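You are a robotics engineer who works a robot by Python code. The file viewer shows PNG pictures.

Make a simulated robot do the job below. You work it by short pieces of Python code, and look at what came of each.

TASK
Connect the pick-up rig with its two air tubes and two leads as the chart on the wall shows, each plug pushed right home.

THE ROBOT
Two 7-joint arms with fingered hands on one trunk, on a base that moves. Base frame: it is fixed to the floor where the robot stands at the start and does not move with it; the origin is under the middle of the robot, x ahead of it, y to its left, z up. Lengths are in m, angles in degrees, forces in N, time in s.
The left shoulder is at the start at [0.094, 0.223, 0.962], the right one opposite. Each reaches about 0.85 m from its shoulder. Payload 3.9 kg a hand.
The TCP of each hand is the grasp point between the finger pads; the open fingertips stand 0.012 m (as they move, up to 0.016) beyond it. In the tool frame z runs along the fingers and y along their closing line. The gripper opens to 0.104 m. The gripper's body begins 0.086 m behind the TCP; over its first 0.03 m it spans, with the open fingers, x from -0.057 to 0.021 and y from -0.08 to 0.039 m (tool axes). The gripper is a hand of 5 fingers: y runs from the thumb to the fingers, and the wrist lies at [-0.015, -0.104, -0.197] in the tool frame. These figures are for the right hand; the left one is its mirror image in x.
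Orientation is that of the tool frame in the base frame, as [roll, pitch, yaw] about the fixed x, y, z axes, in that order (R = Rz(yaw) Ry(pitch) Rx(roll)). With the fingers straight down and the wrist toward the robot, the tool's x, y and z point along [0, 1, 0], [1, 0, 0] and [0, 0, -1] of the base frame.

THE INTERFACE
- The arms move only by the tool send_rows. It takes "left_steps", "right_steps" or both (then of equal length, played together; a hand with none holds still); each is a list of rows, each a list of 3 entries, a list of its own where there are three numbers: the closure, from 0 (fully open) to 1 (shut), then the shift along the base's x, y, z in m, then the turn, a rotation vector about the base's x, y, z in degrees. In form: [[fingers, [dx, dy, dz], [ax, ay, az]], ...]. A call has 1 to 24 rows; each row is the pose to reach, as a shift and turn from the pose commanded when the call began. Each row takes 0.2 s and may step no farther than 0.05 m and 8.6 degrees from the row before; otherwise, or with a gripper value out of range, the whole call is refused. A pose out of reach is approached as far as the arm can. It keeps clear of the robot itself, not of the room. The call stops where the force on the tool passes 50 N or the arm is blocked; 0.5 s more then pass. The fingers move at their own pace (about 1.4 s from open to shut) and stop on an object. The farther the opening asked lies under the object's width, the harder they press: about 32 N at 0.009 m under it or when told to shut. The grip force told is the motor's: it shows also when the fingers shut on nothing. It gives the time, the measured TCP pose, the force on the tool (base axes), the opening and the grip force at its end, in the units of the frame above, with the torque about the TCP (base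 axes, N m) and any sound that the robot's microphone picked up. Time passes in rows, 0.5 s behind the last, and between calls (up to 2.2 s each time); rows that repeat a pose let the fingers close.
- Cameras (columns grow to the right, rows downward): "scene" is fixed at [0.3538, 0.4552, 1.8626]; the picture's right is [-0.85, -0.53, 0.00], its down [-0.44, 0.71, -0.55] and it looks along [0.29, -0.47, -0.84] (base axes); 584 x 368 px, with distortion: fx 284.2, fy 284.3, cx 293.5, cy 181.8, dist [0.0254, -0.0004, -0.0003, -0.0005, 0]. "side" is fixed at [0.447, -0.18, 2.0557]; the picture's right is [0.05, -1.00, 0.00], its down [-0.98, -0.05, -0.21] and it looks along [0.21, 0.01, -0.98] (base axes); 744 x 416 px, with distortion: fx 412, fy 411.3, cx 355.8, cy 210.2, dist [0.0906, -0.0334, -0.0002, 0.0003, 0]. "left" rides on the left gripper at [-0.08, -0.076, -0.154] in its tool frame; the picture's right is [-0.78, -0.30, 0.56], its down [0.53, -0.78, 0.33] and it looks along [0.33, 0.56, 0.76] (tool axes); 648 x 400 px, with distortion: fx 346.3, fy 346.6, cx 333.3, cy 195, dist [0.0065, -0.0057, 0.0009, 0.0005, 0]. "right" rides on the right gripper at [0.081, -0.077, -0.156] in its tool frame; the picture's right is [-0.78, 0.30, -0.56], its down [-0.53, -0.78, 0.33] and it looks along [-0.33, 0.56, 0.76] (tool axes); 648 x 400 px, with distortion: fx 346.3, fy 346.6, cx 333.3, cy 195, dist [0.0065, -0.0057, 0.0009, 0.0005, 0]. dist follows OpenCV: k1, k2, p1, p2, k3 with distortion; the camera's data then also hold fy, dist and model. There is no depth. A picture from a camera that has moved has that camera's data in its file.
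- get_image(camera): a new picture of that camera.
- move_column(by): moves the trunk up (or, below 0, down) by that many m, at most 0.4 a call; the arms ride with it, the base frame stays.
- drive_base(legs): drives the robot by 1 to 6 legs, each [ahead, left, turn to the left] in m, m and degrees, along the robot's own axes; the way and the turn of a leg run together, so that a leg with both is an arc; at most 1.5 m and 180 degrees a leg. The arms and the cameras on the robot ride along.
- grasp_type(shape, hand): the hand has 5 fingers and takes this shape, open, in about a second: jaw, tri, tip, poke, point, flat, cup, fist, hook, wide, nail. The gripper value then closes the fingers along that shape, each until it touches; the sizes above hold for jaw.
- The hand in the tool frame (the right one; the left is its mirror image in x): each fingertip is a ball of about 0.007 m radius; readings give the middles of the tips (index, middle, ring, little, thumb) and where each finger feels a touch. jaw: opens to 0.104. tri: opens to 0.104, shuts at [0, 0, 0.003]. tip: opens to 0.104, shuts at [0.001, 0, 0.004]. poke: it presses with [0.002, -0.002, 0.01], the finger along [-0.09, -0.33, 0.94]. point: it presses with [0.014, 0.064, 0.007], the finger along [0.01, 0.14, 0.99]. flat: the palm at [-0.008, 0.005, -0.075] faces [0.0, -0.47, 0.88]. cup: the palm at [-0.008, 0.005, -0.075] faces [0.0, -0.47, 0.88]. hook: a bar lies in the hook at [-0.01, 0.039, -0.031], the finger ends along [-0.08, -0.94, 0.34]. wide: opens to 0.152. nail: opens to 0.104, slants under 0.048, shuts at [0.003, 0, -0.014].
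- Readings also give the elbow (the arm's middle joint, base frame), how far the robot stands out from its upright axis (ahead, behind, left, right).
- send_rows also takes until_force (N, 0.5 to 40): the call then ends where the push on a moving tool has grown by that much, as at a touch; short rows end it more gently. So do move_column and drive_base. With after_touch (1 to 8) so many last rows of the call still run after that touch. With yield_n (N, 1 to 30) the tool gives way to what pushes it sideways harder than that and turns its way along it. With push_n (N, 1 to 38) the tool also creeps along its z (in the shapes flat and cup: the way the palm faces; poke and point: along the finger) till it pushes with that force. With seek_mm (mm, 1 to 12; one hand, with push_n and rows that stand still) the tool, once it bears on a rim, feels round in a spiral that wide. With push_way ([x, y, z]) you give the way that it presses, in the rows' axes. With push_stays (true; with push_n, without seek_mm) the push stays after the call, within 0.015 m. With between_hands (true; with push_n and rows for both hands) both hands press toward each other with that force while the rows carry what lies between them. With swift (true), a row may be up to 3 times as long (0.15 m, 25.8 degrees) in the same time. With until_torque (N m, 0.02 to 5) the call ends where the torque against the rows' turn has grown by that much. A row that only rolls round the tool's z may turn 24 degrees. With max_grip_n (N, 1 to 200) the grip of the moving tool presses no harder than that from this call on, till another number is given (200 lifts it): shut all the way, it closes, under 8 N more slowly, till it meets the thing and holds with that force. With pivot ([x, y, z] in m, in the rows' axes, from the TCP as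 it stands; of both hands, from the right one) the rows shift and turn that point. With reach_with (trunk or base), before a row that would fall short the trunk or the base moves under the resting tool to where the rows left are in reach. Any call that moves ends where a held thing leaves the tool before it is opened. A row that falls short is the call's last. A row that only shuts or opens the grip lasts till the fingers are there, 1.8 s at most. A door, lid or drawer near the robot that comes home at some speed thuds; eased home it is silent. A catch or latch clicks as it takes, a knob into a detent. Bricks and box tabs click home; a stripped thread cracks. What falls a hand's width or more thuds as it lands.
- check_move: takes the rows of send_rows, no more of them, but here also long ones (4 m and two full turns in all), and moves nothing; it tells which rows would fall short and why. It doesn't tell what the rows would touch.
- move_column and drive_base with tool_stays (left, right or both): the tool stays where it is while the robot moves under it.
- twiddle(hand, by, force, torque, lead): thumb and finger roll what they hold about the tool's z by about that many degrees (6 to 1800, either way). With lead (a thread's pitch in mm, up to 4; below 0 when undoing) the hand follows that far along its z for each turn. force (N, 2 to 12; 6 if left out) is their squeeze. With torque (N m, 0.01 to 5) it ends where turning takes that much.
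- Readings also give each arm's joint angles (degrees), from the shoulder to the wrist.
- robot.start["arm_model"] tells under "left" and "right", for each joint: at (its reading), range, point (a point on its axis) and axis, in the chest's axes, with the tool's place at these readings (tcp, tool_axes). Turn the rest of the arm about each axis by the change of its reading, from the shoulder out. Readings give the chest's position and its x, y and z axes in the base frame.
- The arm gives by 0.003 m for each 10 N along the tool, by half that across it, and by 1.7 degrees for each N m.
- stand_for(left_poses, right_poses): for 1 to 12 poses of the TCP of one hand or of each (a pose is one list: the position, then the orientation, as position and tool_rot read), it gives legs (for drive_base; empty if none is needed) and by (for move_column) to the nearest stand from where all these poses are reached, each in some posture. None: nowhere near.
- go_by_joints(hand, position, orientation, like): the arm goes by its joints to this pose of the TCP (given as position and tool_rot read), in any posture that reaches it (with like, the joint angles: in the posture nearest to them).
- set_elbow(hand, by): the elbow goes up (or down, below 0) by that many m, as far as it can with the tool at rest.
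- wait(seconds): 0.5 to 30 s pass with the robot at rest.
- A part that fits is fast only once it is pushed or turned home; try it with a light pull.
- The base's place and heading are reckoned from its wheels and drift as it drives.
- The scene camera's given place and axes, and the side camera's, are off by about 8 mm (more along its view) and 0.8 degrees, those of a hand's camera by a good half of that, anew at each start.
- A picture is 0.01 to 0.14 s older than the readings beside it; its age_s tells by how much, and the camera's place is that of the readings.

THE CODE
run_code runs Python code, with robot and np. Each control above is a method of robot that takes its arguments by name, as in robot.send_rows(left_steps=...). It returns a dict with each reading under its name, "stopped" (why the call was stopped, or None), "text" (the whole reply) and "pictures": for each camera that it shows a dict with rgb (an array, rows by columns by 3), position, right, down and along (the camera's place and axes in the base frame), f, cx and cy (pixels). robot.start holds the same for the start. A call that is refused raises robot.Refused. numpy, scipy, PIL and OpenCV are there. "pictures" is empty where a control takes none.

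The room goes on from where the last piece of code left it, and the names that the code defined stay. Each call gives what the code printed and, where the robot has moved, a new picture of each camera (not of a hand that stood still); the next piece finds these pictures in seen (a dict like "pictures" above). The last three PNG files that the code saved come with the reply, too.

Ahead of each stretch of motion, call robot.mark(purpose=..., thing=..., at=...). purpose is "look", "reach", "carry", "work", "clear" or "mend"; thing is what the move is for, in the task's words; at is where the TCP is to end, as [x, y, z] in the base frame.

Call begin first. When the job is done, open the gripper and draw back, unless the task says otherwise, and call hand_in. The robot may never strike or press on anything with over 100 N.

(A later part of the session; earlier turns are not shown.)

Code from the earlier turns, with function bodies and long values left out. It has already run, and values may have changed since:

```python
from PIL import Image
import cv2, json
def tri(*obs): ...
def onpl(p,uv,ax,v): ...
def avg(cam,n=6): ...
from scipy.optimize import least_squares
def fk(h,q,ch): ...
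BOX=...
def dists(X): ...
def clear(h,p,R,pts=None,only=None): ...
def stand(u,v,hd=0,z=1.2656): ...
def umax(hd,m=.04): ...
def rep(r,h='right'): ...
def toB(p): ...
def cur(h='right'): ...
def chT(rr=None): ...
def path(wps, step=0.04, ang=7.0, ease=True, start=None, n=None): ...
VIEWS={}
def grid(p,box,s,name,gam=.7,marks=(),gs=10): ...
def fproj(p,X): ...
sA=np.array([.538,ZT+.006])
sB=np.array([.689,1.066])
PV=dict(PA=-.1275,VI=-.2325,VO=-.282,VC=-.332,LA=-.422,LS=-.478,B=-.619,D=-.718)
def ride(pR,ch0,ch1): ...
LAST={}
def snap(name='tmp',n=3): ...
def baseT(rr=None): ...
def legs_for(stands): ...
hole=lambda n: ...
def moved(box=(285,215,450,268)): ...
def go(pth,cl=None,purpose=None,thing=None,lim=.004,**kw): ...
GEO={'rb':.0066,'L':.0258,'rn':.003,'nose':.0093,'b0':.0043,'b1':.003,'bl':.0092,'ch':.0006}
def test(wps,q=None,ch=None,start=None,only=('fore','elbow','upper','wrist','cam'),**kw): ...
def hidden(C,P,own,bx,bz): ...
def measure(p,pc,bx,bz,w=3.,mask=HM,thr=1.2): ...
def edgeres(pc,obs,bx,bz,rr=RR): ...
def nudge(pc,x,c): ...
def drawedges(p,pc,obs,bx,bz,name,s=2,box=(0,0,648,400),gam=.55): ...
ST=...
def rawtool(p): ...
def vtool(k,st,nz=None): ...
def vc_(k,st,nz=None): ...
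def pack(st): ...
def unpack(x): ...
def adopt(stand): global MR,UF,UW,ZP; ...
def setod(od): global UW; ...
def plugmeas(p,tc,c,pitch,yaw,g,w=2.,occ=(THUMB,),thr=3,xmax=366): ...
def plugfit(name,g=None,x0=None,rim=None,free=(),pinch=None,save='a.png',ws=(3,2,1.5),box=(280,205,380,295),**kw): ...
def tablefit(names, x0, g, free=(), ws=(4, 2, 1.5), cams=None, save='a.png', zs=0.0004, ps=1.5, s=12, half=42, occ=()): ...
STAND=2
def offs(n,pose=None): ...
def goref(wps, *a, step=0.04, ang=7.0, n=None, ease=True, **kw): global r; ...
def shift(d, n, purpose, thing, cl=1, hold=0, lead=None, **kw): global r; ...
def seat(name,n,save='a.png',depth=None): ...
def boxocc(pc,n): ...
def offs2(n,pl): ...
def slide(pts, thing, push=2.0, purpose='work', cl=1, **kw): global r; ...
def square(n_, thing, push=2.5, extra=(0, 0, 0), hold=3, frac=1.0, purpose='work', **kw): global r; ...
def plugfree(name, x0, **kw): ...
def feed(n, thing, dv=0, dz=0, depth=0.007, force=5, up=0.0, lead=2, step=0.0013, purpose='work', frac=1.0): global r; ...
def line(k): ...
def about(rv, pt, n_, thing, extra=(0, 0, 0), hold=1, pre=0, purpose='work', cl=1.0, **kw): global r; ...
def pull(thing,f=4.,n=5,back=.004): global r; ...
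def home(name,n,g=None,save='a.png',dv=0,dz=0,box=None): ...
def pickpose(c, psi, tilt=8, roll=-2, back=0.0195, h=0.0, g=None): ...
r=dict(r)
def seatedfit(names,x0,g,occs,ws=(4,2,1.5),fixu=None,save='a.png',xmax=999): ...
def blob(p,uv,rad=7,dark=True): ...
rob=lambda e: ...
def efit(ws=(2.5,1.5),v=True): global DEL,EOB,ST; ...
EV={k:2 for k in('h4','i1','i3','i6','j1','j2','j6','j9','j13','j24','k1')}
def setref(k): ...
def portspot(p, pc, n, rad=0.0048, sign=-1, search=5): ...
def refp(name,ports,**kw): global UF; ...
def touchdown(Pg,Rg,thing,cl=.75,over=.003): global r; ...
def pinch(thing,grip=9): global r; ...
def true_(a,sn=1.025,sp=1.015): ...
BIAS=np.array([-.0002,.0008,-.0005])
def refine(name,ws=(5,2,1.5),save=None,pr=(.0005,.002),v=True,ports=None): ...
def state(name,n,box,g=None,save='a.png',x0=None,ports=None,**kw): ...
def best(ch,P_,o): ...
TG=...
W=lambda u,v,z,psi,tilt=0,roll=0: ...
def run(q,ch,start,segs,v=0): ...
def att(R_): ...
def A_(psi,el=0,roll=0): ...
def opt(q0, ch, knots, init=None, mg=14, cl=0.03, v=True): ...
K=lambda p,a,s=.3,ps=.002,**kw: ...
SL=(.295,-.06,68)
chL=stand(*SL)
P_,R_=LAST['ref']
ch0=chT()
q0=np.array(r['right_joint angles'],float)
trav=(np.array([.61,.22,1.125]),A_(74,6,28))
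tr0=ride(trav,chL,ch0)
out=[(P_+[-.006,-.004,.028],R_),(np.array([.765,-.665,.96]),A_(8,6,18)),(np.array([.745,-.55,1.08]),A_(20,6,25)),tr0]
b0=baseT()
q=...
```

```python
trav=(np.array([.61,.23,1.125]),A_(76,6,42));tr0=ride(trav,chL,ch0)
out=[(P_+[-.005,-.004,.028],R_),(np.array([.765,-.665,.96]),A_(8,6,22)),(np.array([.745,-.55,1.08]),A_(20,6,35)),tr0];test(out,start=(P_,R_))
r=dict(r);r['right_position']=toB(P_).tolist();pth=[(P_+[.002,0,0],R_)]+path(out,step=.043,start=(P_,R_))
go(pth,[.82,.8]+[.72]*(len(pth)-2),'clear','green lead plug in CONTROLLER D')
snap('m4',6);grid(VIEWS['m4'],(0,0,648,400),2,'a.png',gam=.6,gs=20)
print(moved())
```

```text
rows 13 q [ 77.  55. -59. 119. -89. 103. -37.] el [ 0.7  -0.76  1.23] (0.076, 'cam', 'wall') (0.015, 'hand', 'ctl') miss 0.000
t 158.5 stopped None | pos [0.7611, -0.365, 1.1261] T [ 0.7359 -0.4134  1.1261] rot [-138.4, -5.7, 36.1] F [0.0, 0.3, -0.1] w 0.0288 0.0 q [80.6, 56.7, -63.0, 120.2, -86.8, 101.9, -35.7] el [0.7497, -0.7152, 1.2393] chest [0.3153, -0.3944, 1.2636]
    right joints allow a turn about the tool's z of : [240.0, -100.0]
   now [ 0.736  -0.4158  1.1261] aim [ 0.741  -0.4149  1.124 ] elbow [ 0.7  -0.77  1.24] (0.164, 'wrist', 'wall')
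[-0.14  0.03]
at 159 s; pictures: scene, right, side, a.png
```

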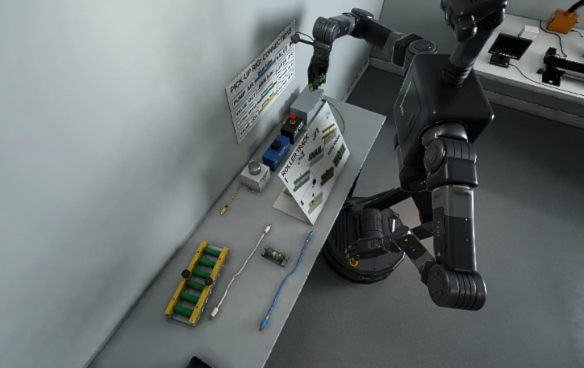

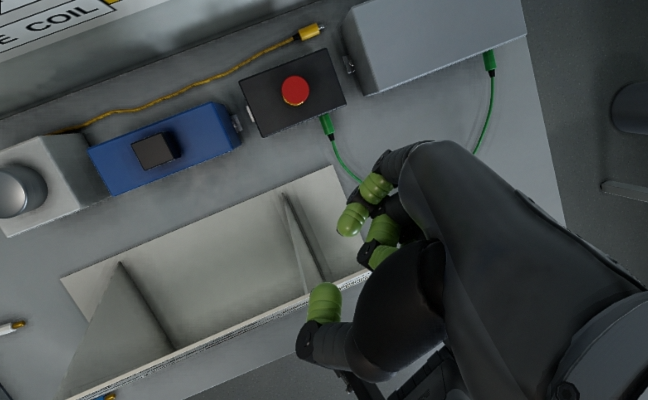

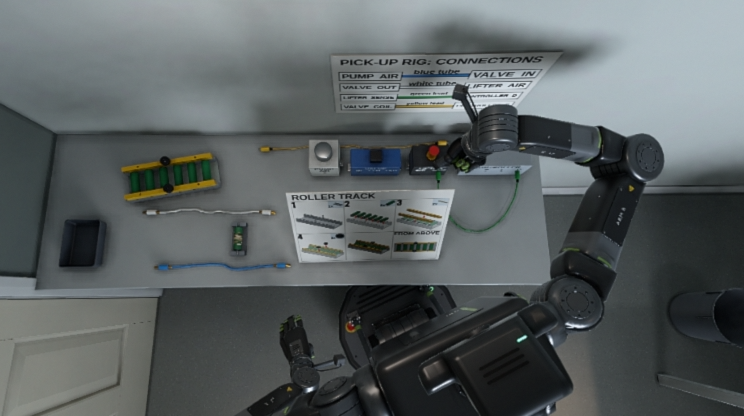

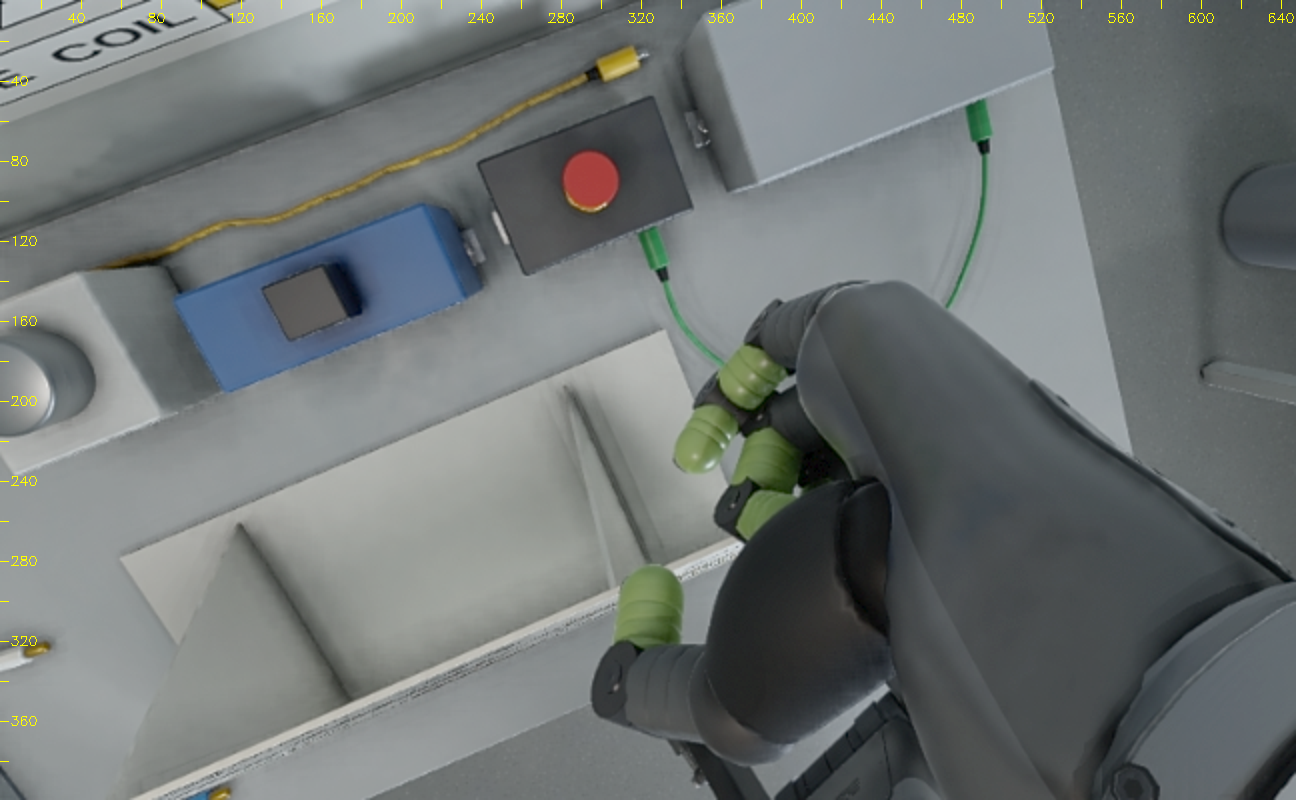

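```python
refine('m4',save='a.png');pc=VIEWS['m4']['pc']
g1=onpl(pc,(120,262),2,.806);g2=onpl(pc,(283,193),2,.806);print('gusset feet',g1,g2,'plate corners',onpl(pc,(60.5,278),2,.806),onpl(pc,(332.5,164.5),2,.806))
print('left gusset rear edge',[onpl(pc,uv,1,g1[1]).tolist() for uv in((105,292),(88,324),(66,375),(57,399))],'right',[onpl(pc,uv,1,g2[1]).tolist() for uv in((292,235),(305,292))])
print(sA,sB)
```

```text
m4 TCP [ 0.7362 -0.4155  1.1258] vs readings [ 0.1  0.4 -0.4] sd [0.3 0.3 0.4] rot [-0.12  0.02 -0.06] [('p101', 21, 0.2), ('p111', 9, 0.0), ('p200', 17, -0.5), ('p210', 20, -0.3), ('v000', 8, 0.4), ('v011', 12, -0.2), ('v101', 36, 0.5), ('v111', 36, 1.0), ('v200', 20, 0.0), ('v210', 20, -0.6), ('l001', 16, 0.2), ('l011', 15, 0.0), ('l101', 21, -1.1), ('l111', 26, 0.1), ('c010', 14, -0.6), ('c101', 46, 0.8), ('c201', 20, 0.9), ('c211', 16, -0.0)] {}
Traceback (most recent call last):
  File "code131", line 2, in <module>
    g1=onpl(pc,(120,262),2,.806);g2=onpl(pc,(283,193),2,.806);print('gusset feet',g1,g2,'plate corners',onpl(pc,(60.5,278),2,.806),onpl(pc,(332.5,164.5),2,.806))
  File "code2", line 16, in onpl
    o,d=ray(p,uv);return (o+d*(v-o[ax])/d[ax]).round(4)
        ~~~^^^^^^
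  File "code2", line 5, in ray
    n=cv2.undistortPoints(np.array([[uv]],float),K(p),np.array(p['dist']))[0,0]
                                                 ~^^^
TypeError: <lambda>() missing 1 required positional argument: 'a'
at 159 s; pictures: a.png
```

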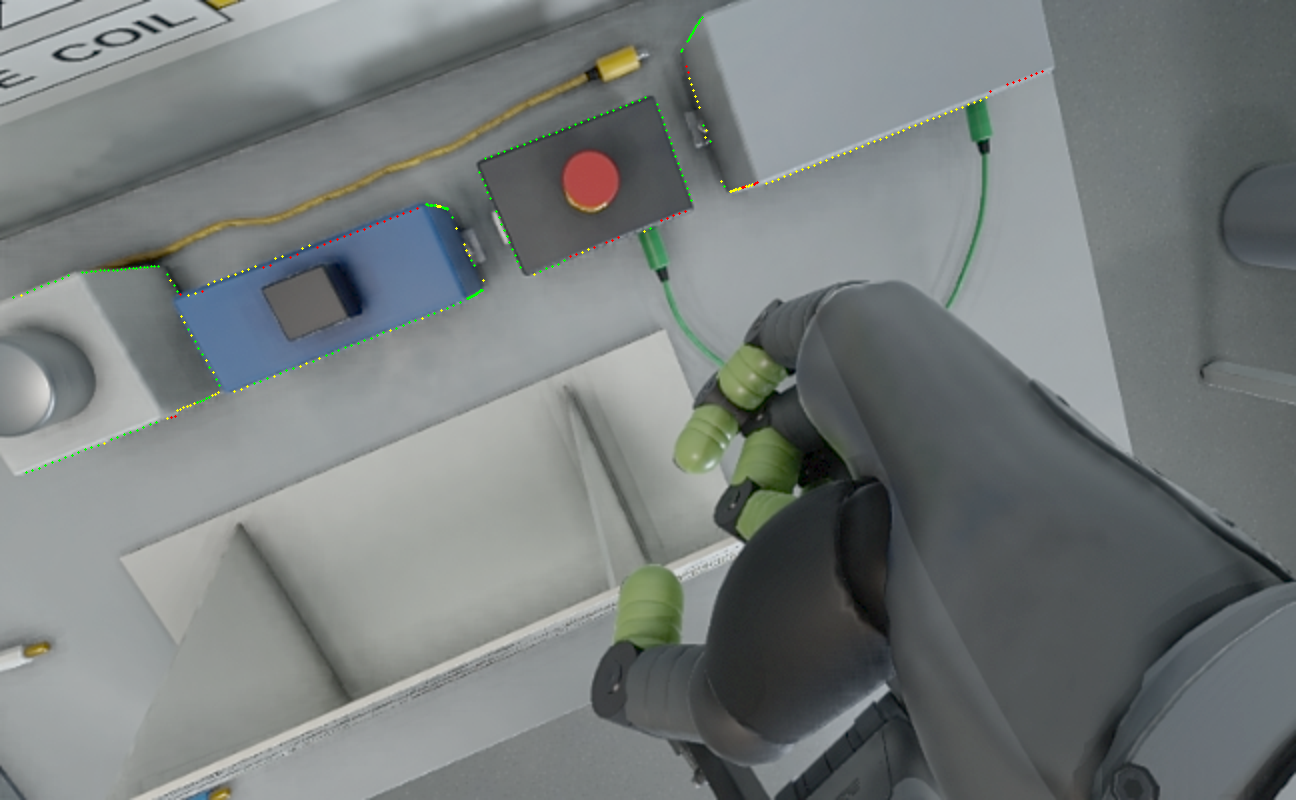

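```python
KN=lambda p,a,s=.3,ps=.002,**kw:dict(p=np.array(p),a=a,s=s,ps=ps,**kw)
def K(p): return np.array([[p['f'],0,p['cx']],[0,p['fy'],p['cy']],[0,0,1.]])
pc=VIEWS['m4']['pc']
g1=onpl(pc,(120,262),2,.803);g2=onpl(pc,(283,193),2,.803);print('gusset feet',g1,g2,'plate corners',onpl(pc,(60.5,278),2,.803),onpl(pc,(332.5,164.5),2,.803))
print('left gusset rear edge',[onpl(pc,uv,1,g1[1]).tolist() for uv in((105,292),(88,324),(66,375),(57,399))],'right',[onpl(pc,uv,1,g2[1]).tolist() for uv in((292,235),(305,292))])
print(sA,sB)
p=VIEWS['j1'];print('plate corner, two views',tri((VIEWS['j1']['pc'],(255.7,278.8)),(pc,(332.5,164.5)),(vc_('h4',ST),(237,320.5))))
for k in('j8','j9','j24'):
    print(k,VIEWS[k]['pc']['position'].round(3))
Image.fromarray((255*(VIEWS['j9']['rgb']/255.)**.5).astype(np.uint8)).resize((1296,800)).save('a.png')
```

```text
gusset feet [ 0.7162 -0.1314  0.803 ] [ 0.7207 -0.3832  0.803 ] plate corners [ 0.7269 -0.0493  0.803 ] [ 0.7327 -0.4661  0.803 ]
left gusset rear edge [[0.6996, -0.1314, 0.8632], [0.6864, -0.1314, 0.9157], [0.6663, -0.1314, 0.9751], [0.6575, -0.1314, 0.9969]] right [[0.6934, -0.3832, 0.9193], [0.6677, -0.3832, 1.0118]]
[0.538  0.8056] [0.689 1.066]
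plate corner, two views (array([ 0.7337, -0.4663,  0.8035]), [0.0009, 0.001, 0.0001])
j8 [ 0.897 -0.515  0.983]
j9 [ 0.882 -0.516  0.976]
j24 [ 0.866 -0.529  1.006]
at 159 s; pictures: a.png
```

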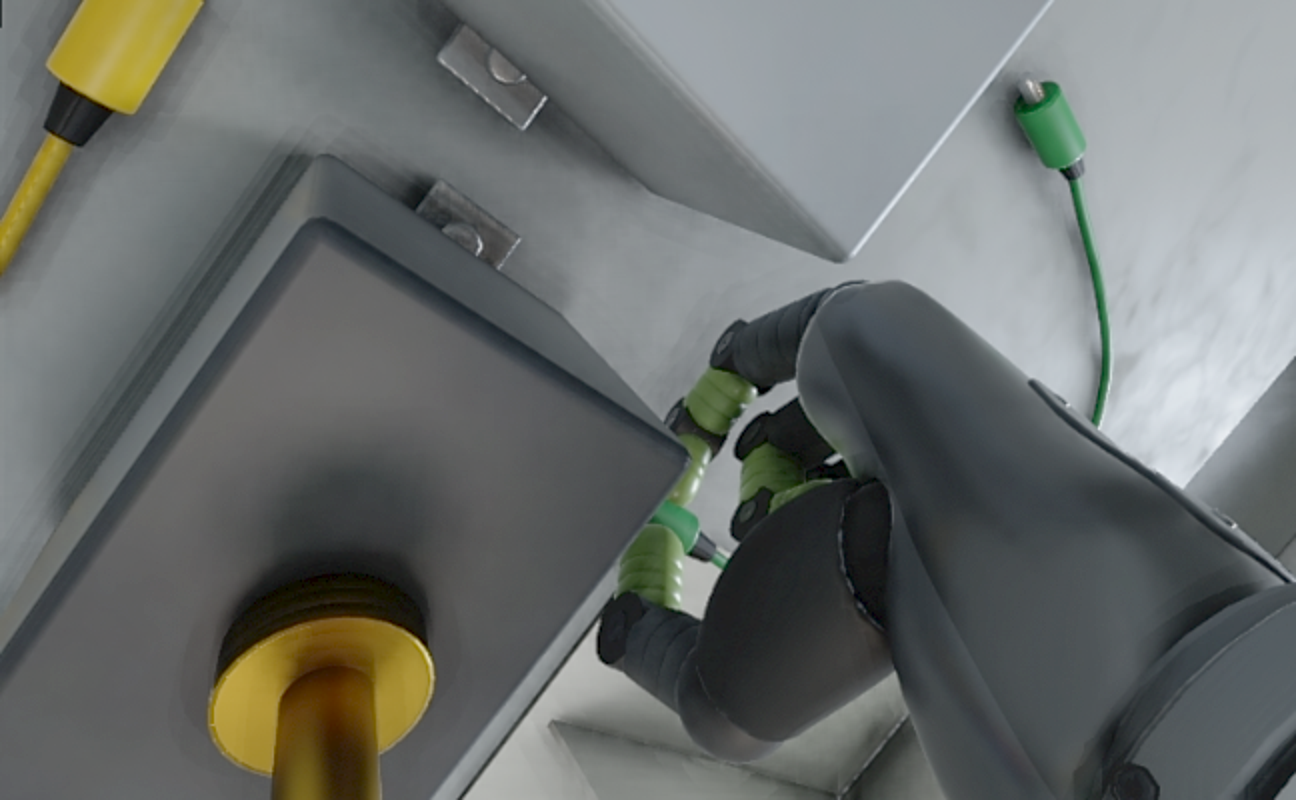

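```python
_dists0=dists
GUS=[(np.array([.7165,-.1314,.803]),np.array([.657,-.1314,1.0])),(np.array([.721,-.3832,.803]),np.array([.666,-.3832,1.015]))]
def dists(X):
    d=_dists0(X)
    for i,(a,b) in enumerate(GUS):
        t=np.clip((X-a)@(b-a)/((b-a)@(b-a)),0,1);c=a+t[:,None]*(b-a);e=X-c;e[:,0]=np.where((e[:,0]<0)&(X[:,0]>.538+(X[:,2]-.8056)*.58)&(X[:,2]<b[2]),0,e[:,0]);d['gusset%d'%i]=np.linalg.norm(e,axis=1)-.002
    return d
BOX['plate']=([.535,-.467,.78],[.733,-.048,.8035])
SMid=(.298,-.22,47.5);chM=stand(*SMid);ch0=chT();q0=np.array(r['right_joint angles'],float)
pre=(np.array([.535,.335,.915]),A_(88,3,4));pm=ride(pre,chL,chM);now=ride(cur(),ch0,chM);print(now[0].round(3),att(now[1]),pm[0].round(3),att(pm[1]))
test([(np.array([.69,.02,1.09]),A_(62,5,30)),(np.array([.668,.05,.99]),A_(66,4,14)),pm],q=q0,ch=chM,start=now)
def drive(stands,purpose,thing,**kw):
    global r
    legs=legs_for(stands);pe=cur()[0] if kw.get('tool_stays') else ride(cur(),chT(),stand(*stands[-1]))[0];robot.mark(purpose=purpose,thing=thing,at=[float(k) for k in toB(pe).round(3)]);t0=r['time']
    r=robot.drive_base(legs=[[float(k) for k in l] for l in legs],**kw);rep(r);print('   base',np.round(baseT(),3),'took',round(r['time']-t0,1),'hand',cur()[0].round(3),[x for x in r['text'].split('\n') if not x.startswith(('left','right','trunk','robot','stands','chest','time'))])
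drive([SMid],'reach','blue tube')
```

```text
[ 0.69  -0.062  1.128] [56, 6, 42] [0.661 0.066 0.915] [67, 3, 4]
   rows 8 q [  75.   14.  -98.   90. -124.  106.  -32.] el [ 0.73 -0.17  1.18] (0.044, 'fore', 'sheet') (0.011, 'hand', 'sheet') miss 0.000
t 160.6 stopped None | pos [0.697, -0.0197, 1.1239] T [ 0.6943 -0.0647  1.1239] rot [-138.2, -5.9, 58.6] F [0.3, -0.4, -0.2] w 0.0288 0.1 q [80.3, 56.9, -62.9, 120.5, -87.0, 101.4, -35.8] el [0.8198, -0.3527, 1.238] chest [0.2954, -0.219, 1.2641]
   base [ 0.298 -0.223 47.199] took 2.1 hand [ 0.693 -0.067  1.124] []
at 161 s; pictures: scene, right, left, side
```

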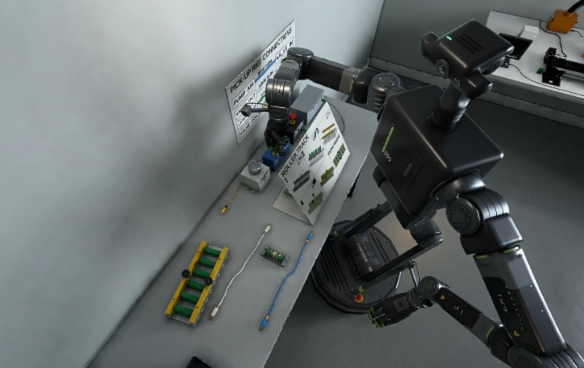

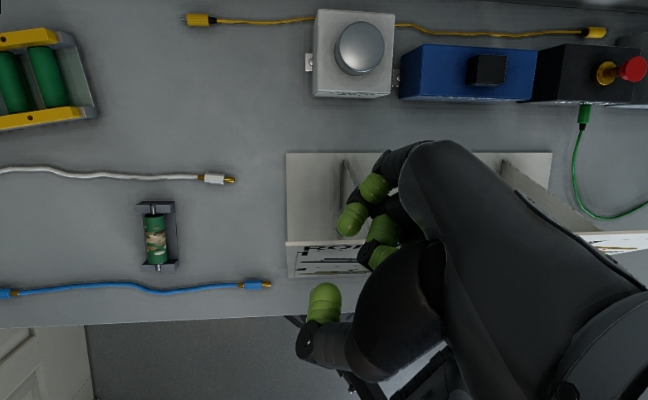

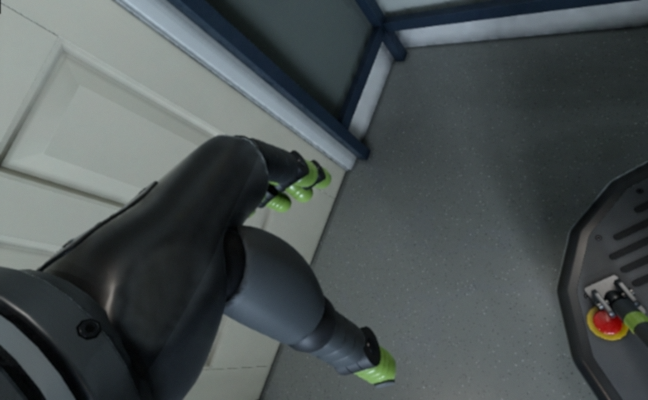

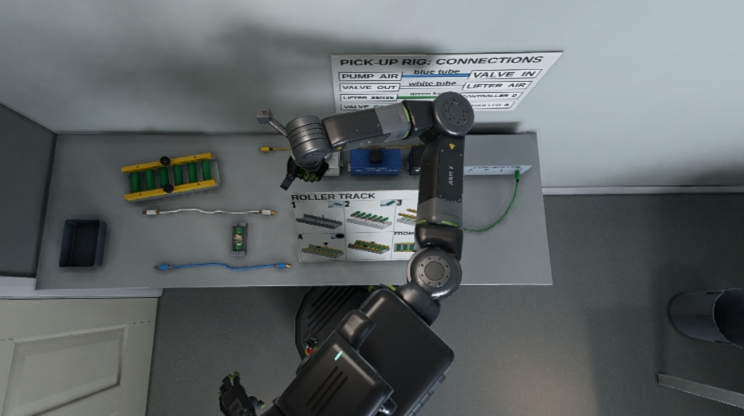

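```python
def newstand(name,idx,ws=(9,4,2)):
    # drift of the base's reckoning, from the boxes in this picture
    global STAND,BIAS
    p=VIEWS[name];od=np.array(ST['od'][STAND]).copy();EV0=EV.get(name);EV[name]=idx;BIAS=np.zeros(3)
    for w in ws:
        ST['od'][idx]=od;ob=measure(p,vc_(name,ST,np.zeros(6)),ST['bx'],ST['bz'],w=w,thr=2)
        def res(x):
            ST['od'][idx]=x[:3];pc=vc_(name,ST,x[3:]);return np.concatenate([(x[:3]-od)/[.01,.01,.015],x[3:]/np.r_[[.0005]*3,[.002]*3]]+[rob(e/(.25*w))/np.sqrt(max(1,len(e)/3)) for e in edgeres(pc,ob,ST['bx'],ST['bz'],ST['rr'])])
        od=least_squares(res,np.r_[od,np.zeros(6)],x_scale=.001).x[:3]
    ST['od'][idx]=od;STAND=idx;setod(od)
    if EV0 is None:del EV[name]
    print('od',od.round(4),'base',np.round(baseT(),3));return refine(name,ws=(2,1.5))
snap('p1',10);newstand('p1',3)
wps=[(np.array([.69,.025,1.09]),A_(62,5,30)),(np.array([.668,.06,.99]),A_(66,4,14)),(pm[0]+[0,.005,0],pm[1])];test(wps)
goref(wps,.72,'reach','blue tube')
p=snap('p2',14);refine('p2',save='a.png');pc=p['pc'];m=fproj(pc,hole('VO'))[0].round().astype(int)
grid(p,(m[0]-75,m[1]-50,m[0]+55,m[1]+70),9,'b.png',gam=.6,marks=[fproj(pc,hole(n))[0] for n in('PA','VI','VO','VC','LA')])
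```

```text
od [-0.0012 -0.0037 -0.0066] base [ 0.298 -0.219 46.62 ]
p1 TCP [ 0.6954 -0.068   1.1245] vs readings [ 0.  -0.1  0.1] sd [0.4 0.3 0.4] rot [-0.07 -0.01 -0.02] [('p010', 20, -0.4), ('p100', 21, 0.2), ('p200', 20, -0.4), ('p211', 20, -0.1), ('v001', 13, -0.0), ('v010', 13, -0.3), ('v100', 34, 0.8), ('v111', 21, -0.2), ('v200', 9, 0.6), ('v211', 20, 0.1), ('l100', 17, -0.3), ('l200', 15, -0.3), ('l211', 11, -1.1), ('c100', 16, -0.3)] {}
   rows 9 q [  76.   12.  -98.   88. -124.  105.  -32.] el [ 0.72 -0.17  1.18] (0.046, 'fore', 'sheet') (0.017, 'hand', 'sheet') miss 0.000
t 163.6 stopped None | pos [0.6544, 0.1146, 0.9162] T [0.6604 0.0721 0.9162] rot [-175.9, -3.2, 71.6] F [0.3, -0.8, -0.4] w 0.0288 0.1 q [81.5, 12.2, -104.3, 90.0, -117.6, 101.0, -29.2] el [0.7381, -0.1174, 1.208] chest [0.2947, -0.218, 1.2588]
    right joints allow a turn about the tool's z of : [230.0, -140.0]
   now [0.6623 0.0693 0.9162] aim [0.6611 0.0709 0.915 ] elbow [ 0.72 -0.17  1.21] (0.058, 'fore', 'sheet')
p2 TCP [0.6624 0.0688 0.9152] vs readings [-0.1 -0.2 -0.9] sd [0.4 0.4 0.4] rot [-0.1   0.14  0.3 ] [('p010', 10, 0.6), ('p111', 5, -0.3), ('p211', 20, 0.8), ('v001', 6, 0.1), ('v200', 16, -0.0), ('l100', 20, 0.2), ('l111', 9, 0.8), ('l200', 11, -0.1), ('c100', 32, 0.2)] {}
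at 164 s; pictures: scene, right, side, a.png, b.png
```

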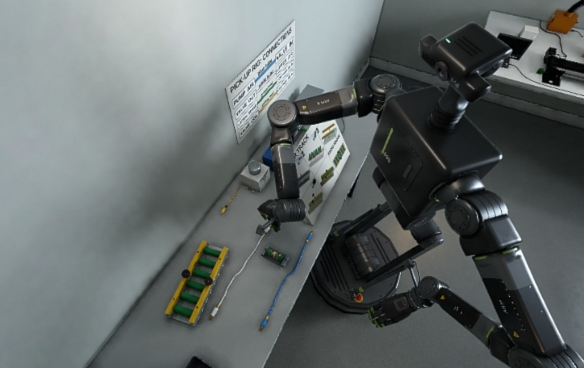

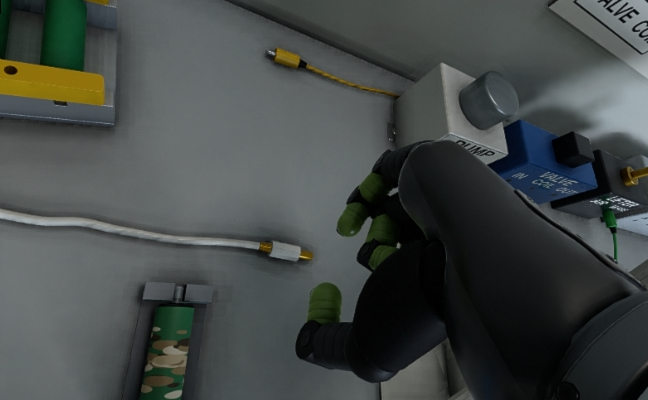

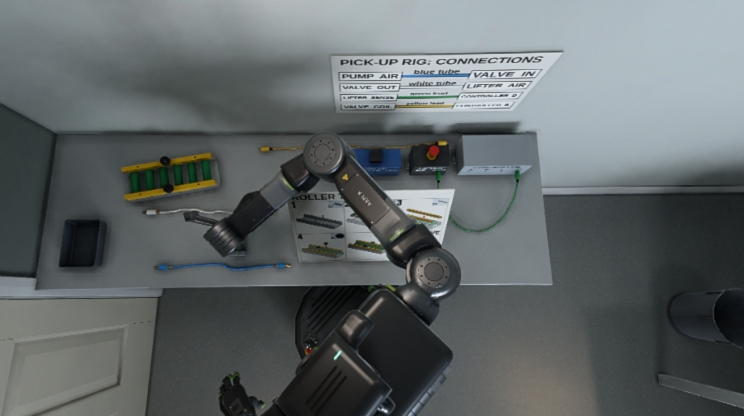

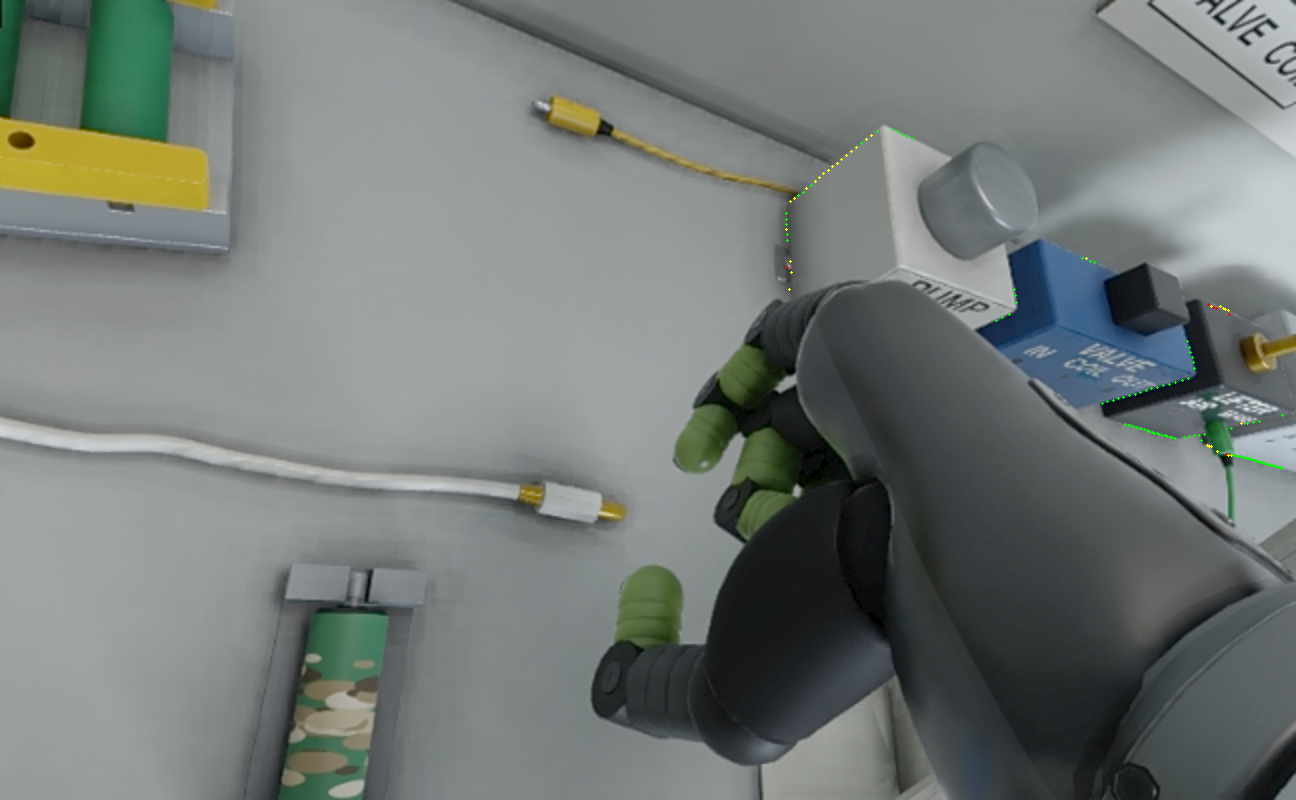

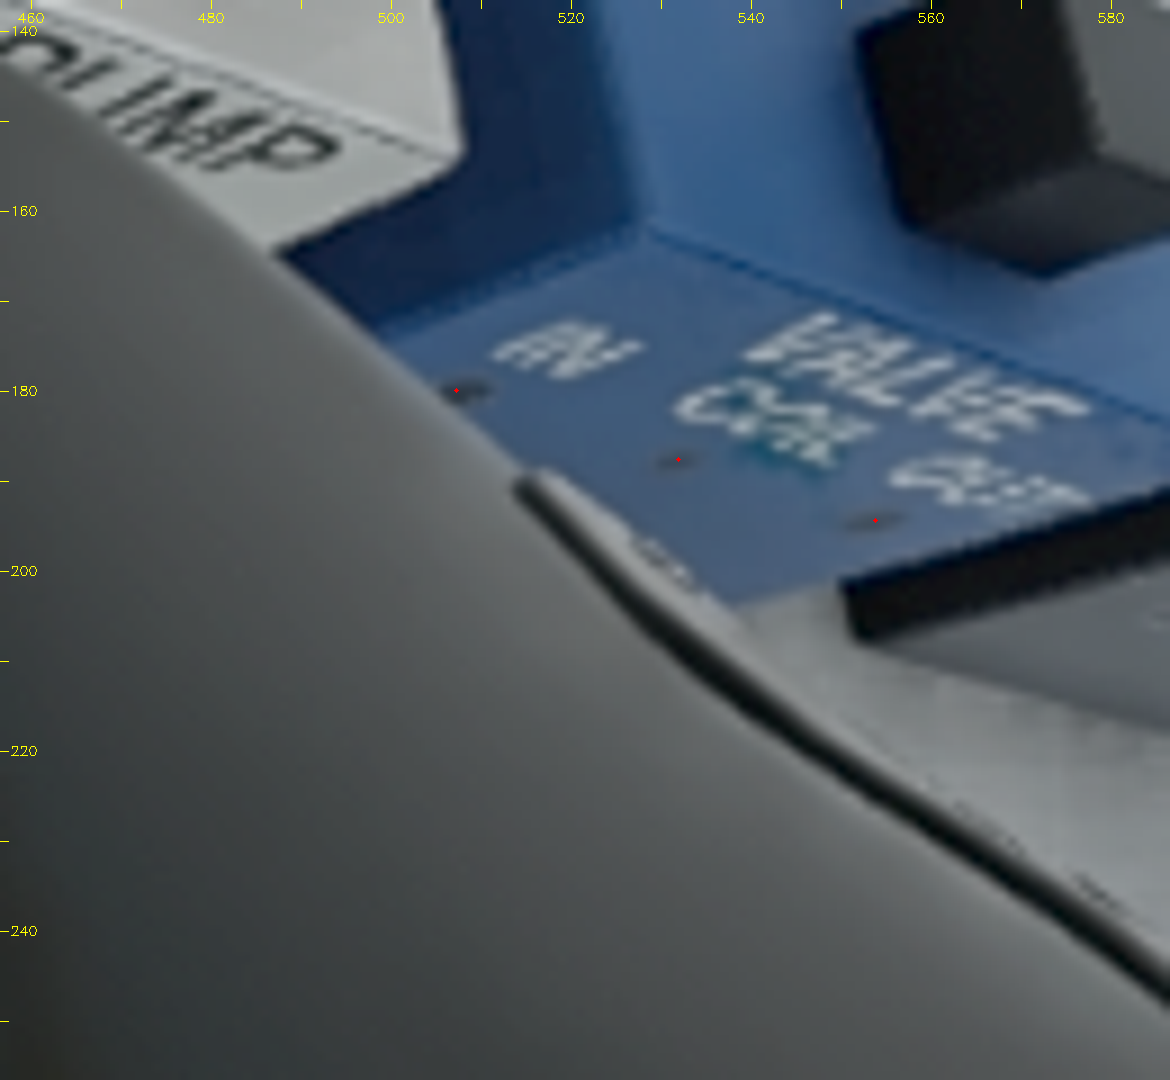

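```python
import inspect
print(PV); print(GEO); print(BOX)
print(list(VIEWS.keys()))
Image.fromarray(cv2.resize(avg('side')['rgb'],None,fx=2,fy=2,interpolation=cv2.INTER_CUBIC)).save('a.png')
Image.fromarray(cv2.resize(VIEWS['p2']['rgb'],None,fx=2,fy=2,interpolation=cv2.INTER_CUBIC)).save('b.png')
Image.fromarray(cv2.resize(avg('scene')['rgb'],None,fx=2.5,fy=2.5,interpolation=cv2.INTER_CUBIC)).save('c.png')
```

```text
{'PA': -0.1271, 'VI': -0.231, 'VO': -0.282, 'VC': -0.332, 'LA': -0.4192, 'LS': -0.4748, 'B': -0.6171, 'D': -0.7119, 'A': -0.5694, 'Cc': -0.6646}
{'rb': 0.00652, 'L': 0.0258, 'rn': 0.00255, 'nose': 0.0088, 'b0': 0.0043, 'b1': 0.003, 'bl': 0.0096, 'ch': 0.0009}
{'pump': ([0.8073, -0.172, 0.78], [0.899, -0.082, 0.8845]), 'dome': ([0.827, -0.153, 0.86], [0.88, -0.101, 0.91]), 'valve': ([0.8073, -0.357, 0.78], [0.869, -0.207, 0.8845]), 'coil': ([0.822, -0.3, 0.86], [0.858, -0.265, 0.905]), 'lifter': ([0.8073, -0.501, 0.78], [0.885, -0.394, 0.8845]), 'cup': ([0.825, -0.466, 0.86], [0.86, -0.432, 0.938]), 'ctl': ([0.8073, -0.74, 0.78], [0.908, -0.544, 0.8845]), 'wall': ([0.943, -2, 0], [2, 2, 3]), 'table': ([0.466, -0.8, 0.74], [0.96, 0.72, np.float64(0.7996393694064292)]), 'plate': ([0.535, -0.467, 0.78], [0.733, -0.048, 0.8035]), 'track': ([0.74, 0.2, 0.78], [0.9, 0.5, 0.856]), 'cradle': ([0.555, 0.106, 0.78], [0.66, 0.158, 0.84])}
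['g0', 'g1', 'g2', 'g3', 'g4', 'g5', 'm1', 'm2', 'm3', 'n1', 'tmp', 'n2', 'n3', 'n4', 'n5', 'n6', 'n7', 'n8', 'n9', 'n10', 'n11', 'n12', 'h1', 'h2', 'h3', 'h4', 'i1', 'i2', 'i3', 'i4', 'i5', 'i6', 'j1', 'j2', 'j3', 'j4', 'j5', 'j6', 'j7', 'j8', 'j9', 'j10', 'j11', 'j12', 'j13', 'j14', 'j15', 'j16', 'j17', 'j18', 'j19', 'j20', 'j21', 'j22', 'j23', 'j24', 'k1', 'k2', 'k3', 'k4', 'k5', 'k6', 'k7', 'k8', 'm4', 'p1', 'p2']
at 164 s; pictures: a.png, b.png, c.png
```

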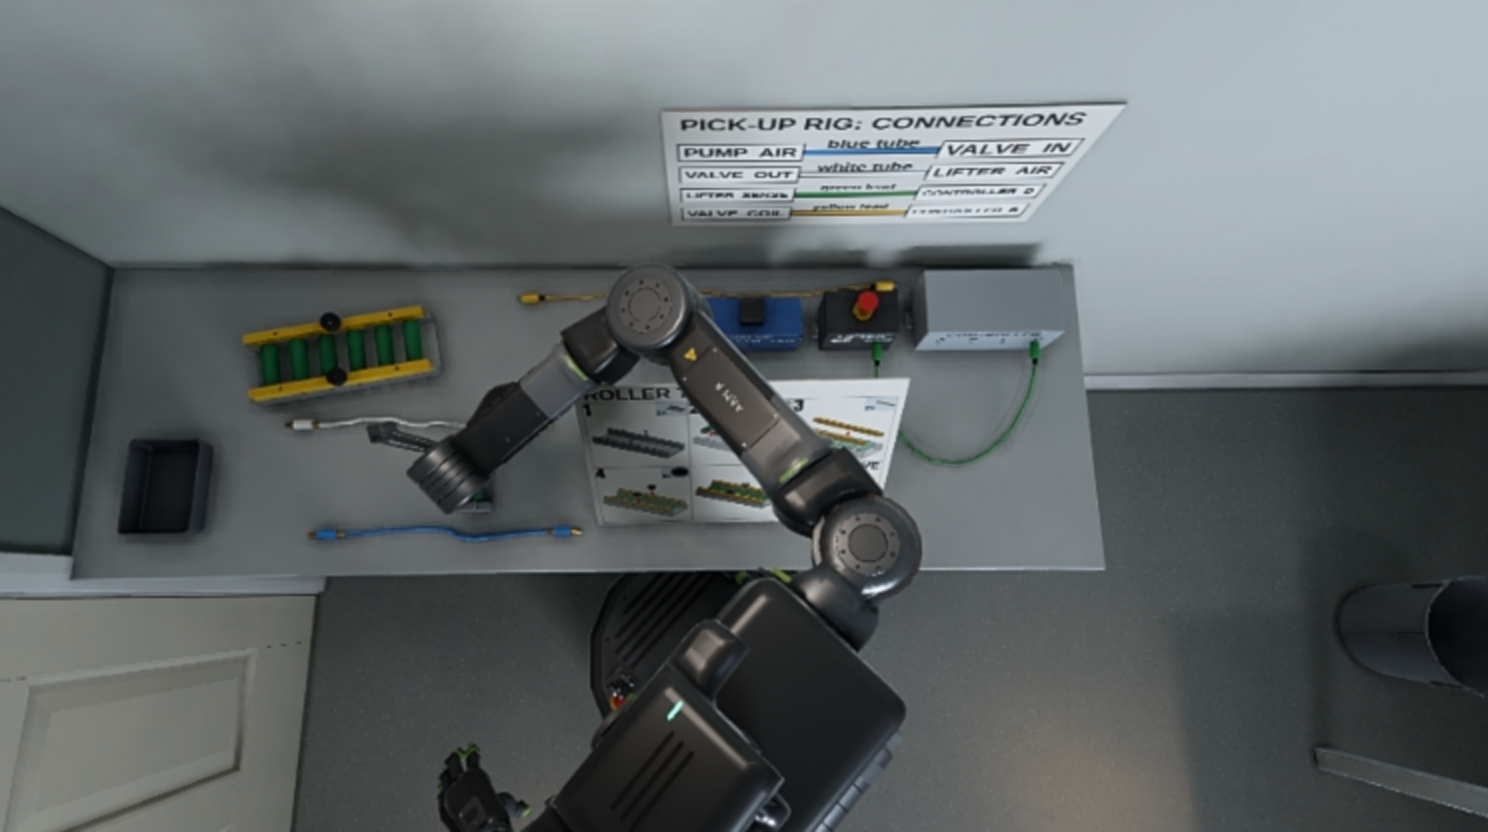

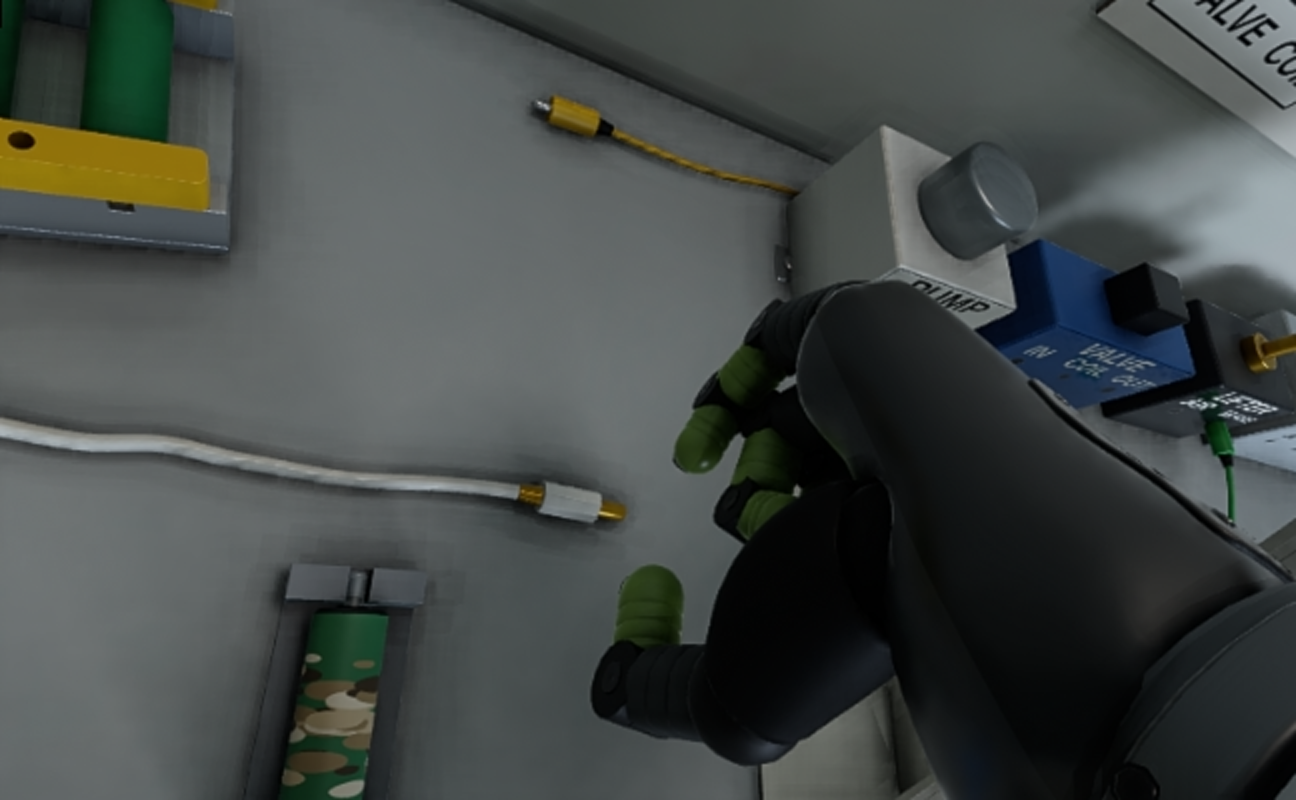

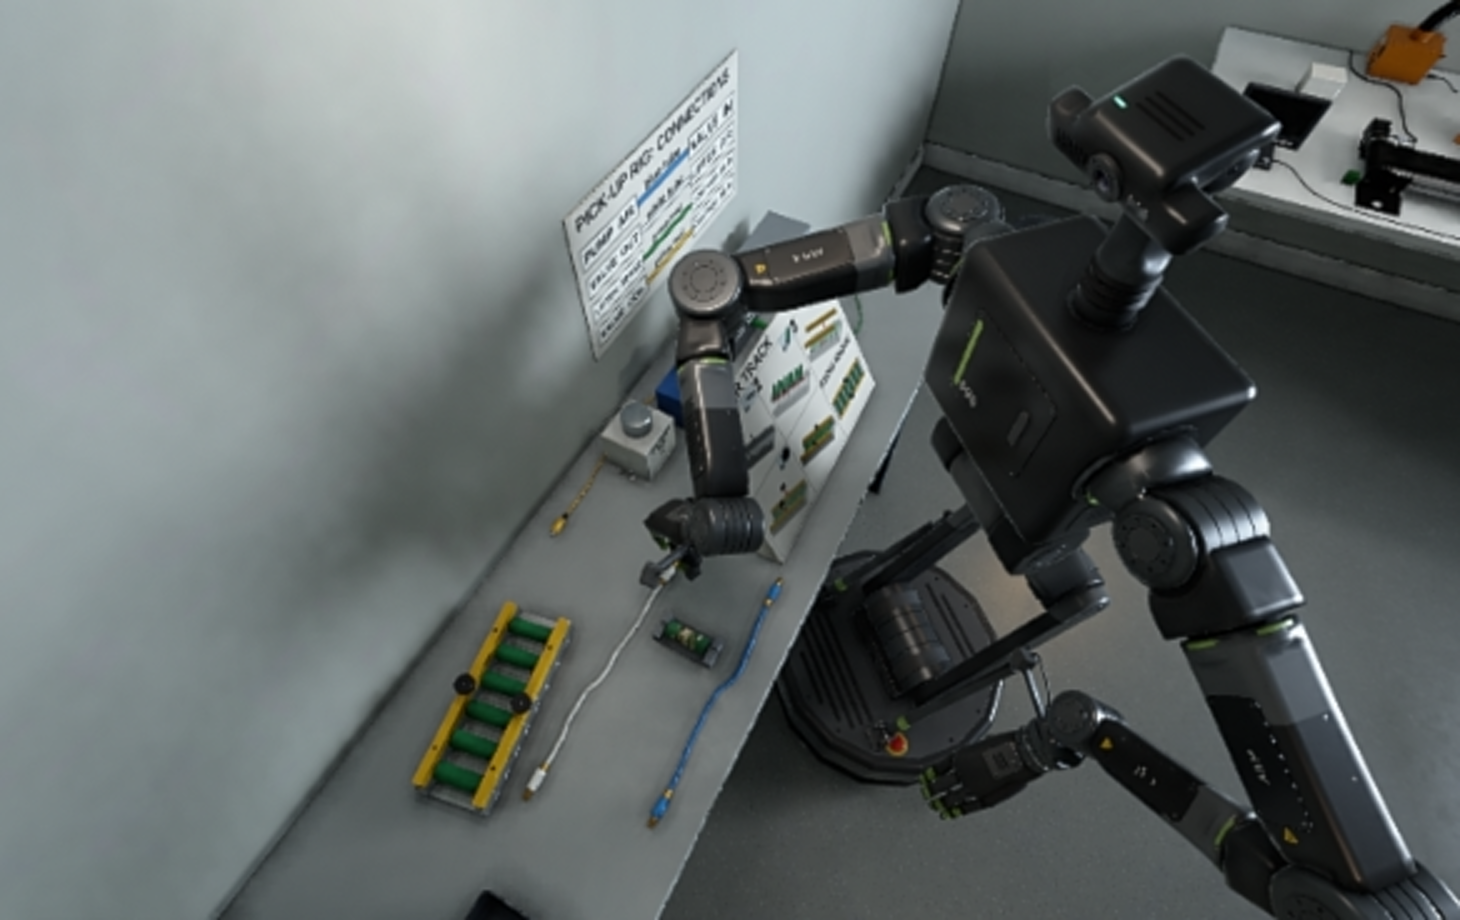

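```python
PV.update(VI=-.2325,VC=-.282,VO=-.3315)
TG['VO'],TG['VC']=((0.778,-0.329,0.8265),(0,3,15)),((0.778,-0.279,0.8265),(0,3,15))
snap('p3',16);refine('p3',save='b.png')
p=VIEWS['p3'];pc=p['pc']
print({n:fproj(pc,hole(n))[0].round(1) for n in ('PA','VI','VC','VO','LA','LS')})
grid(p,(485,150,625,240),10,'a.png',marks=[fproj(pc,hole(n))[0] for n in ('VI','VC','VO','LA','LS')])
grid(p,(245,225,325,275),16,'c.png')
```

```text
p3 TCP [0.6623 0.0688 0.9152] vs readings [-0.1 -0.2 -0.9] sd [0.4 0.4 0.4] rot [-0.1   0.13  0.3 ] [('p010', 9, 0.6), ('p111', 5, -0.3), ('p211', 20, 0.8), ('v001', 6, 0.1), ('v200', 16, -0.0), ('l100', 20, 0.2), ('l111', 9, 0.7), ('l200', 12, -0.1), ('c100', 32, 0.2)] {}
{'PA': array([448.2, 161.6]), 'VI': array([508. , 180.1]), 'VC': array([531.8, 187.5]), 'VO': array([553.5, 194.2]), 'LA': array([587.4, 204.7]), 'LS': array([606.3, 210.6])}
at 164 s; pictures: b.png, a.png, c.png
```

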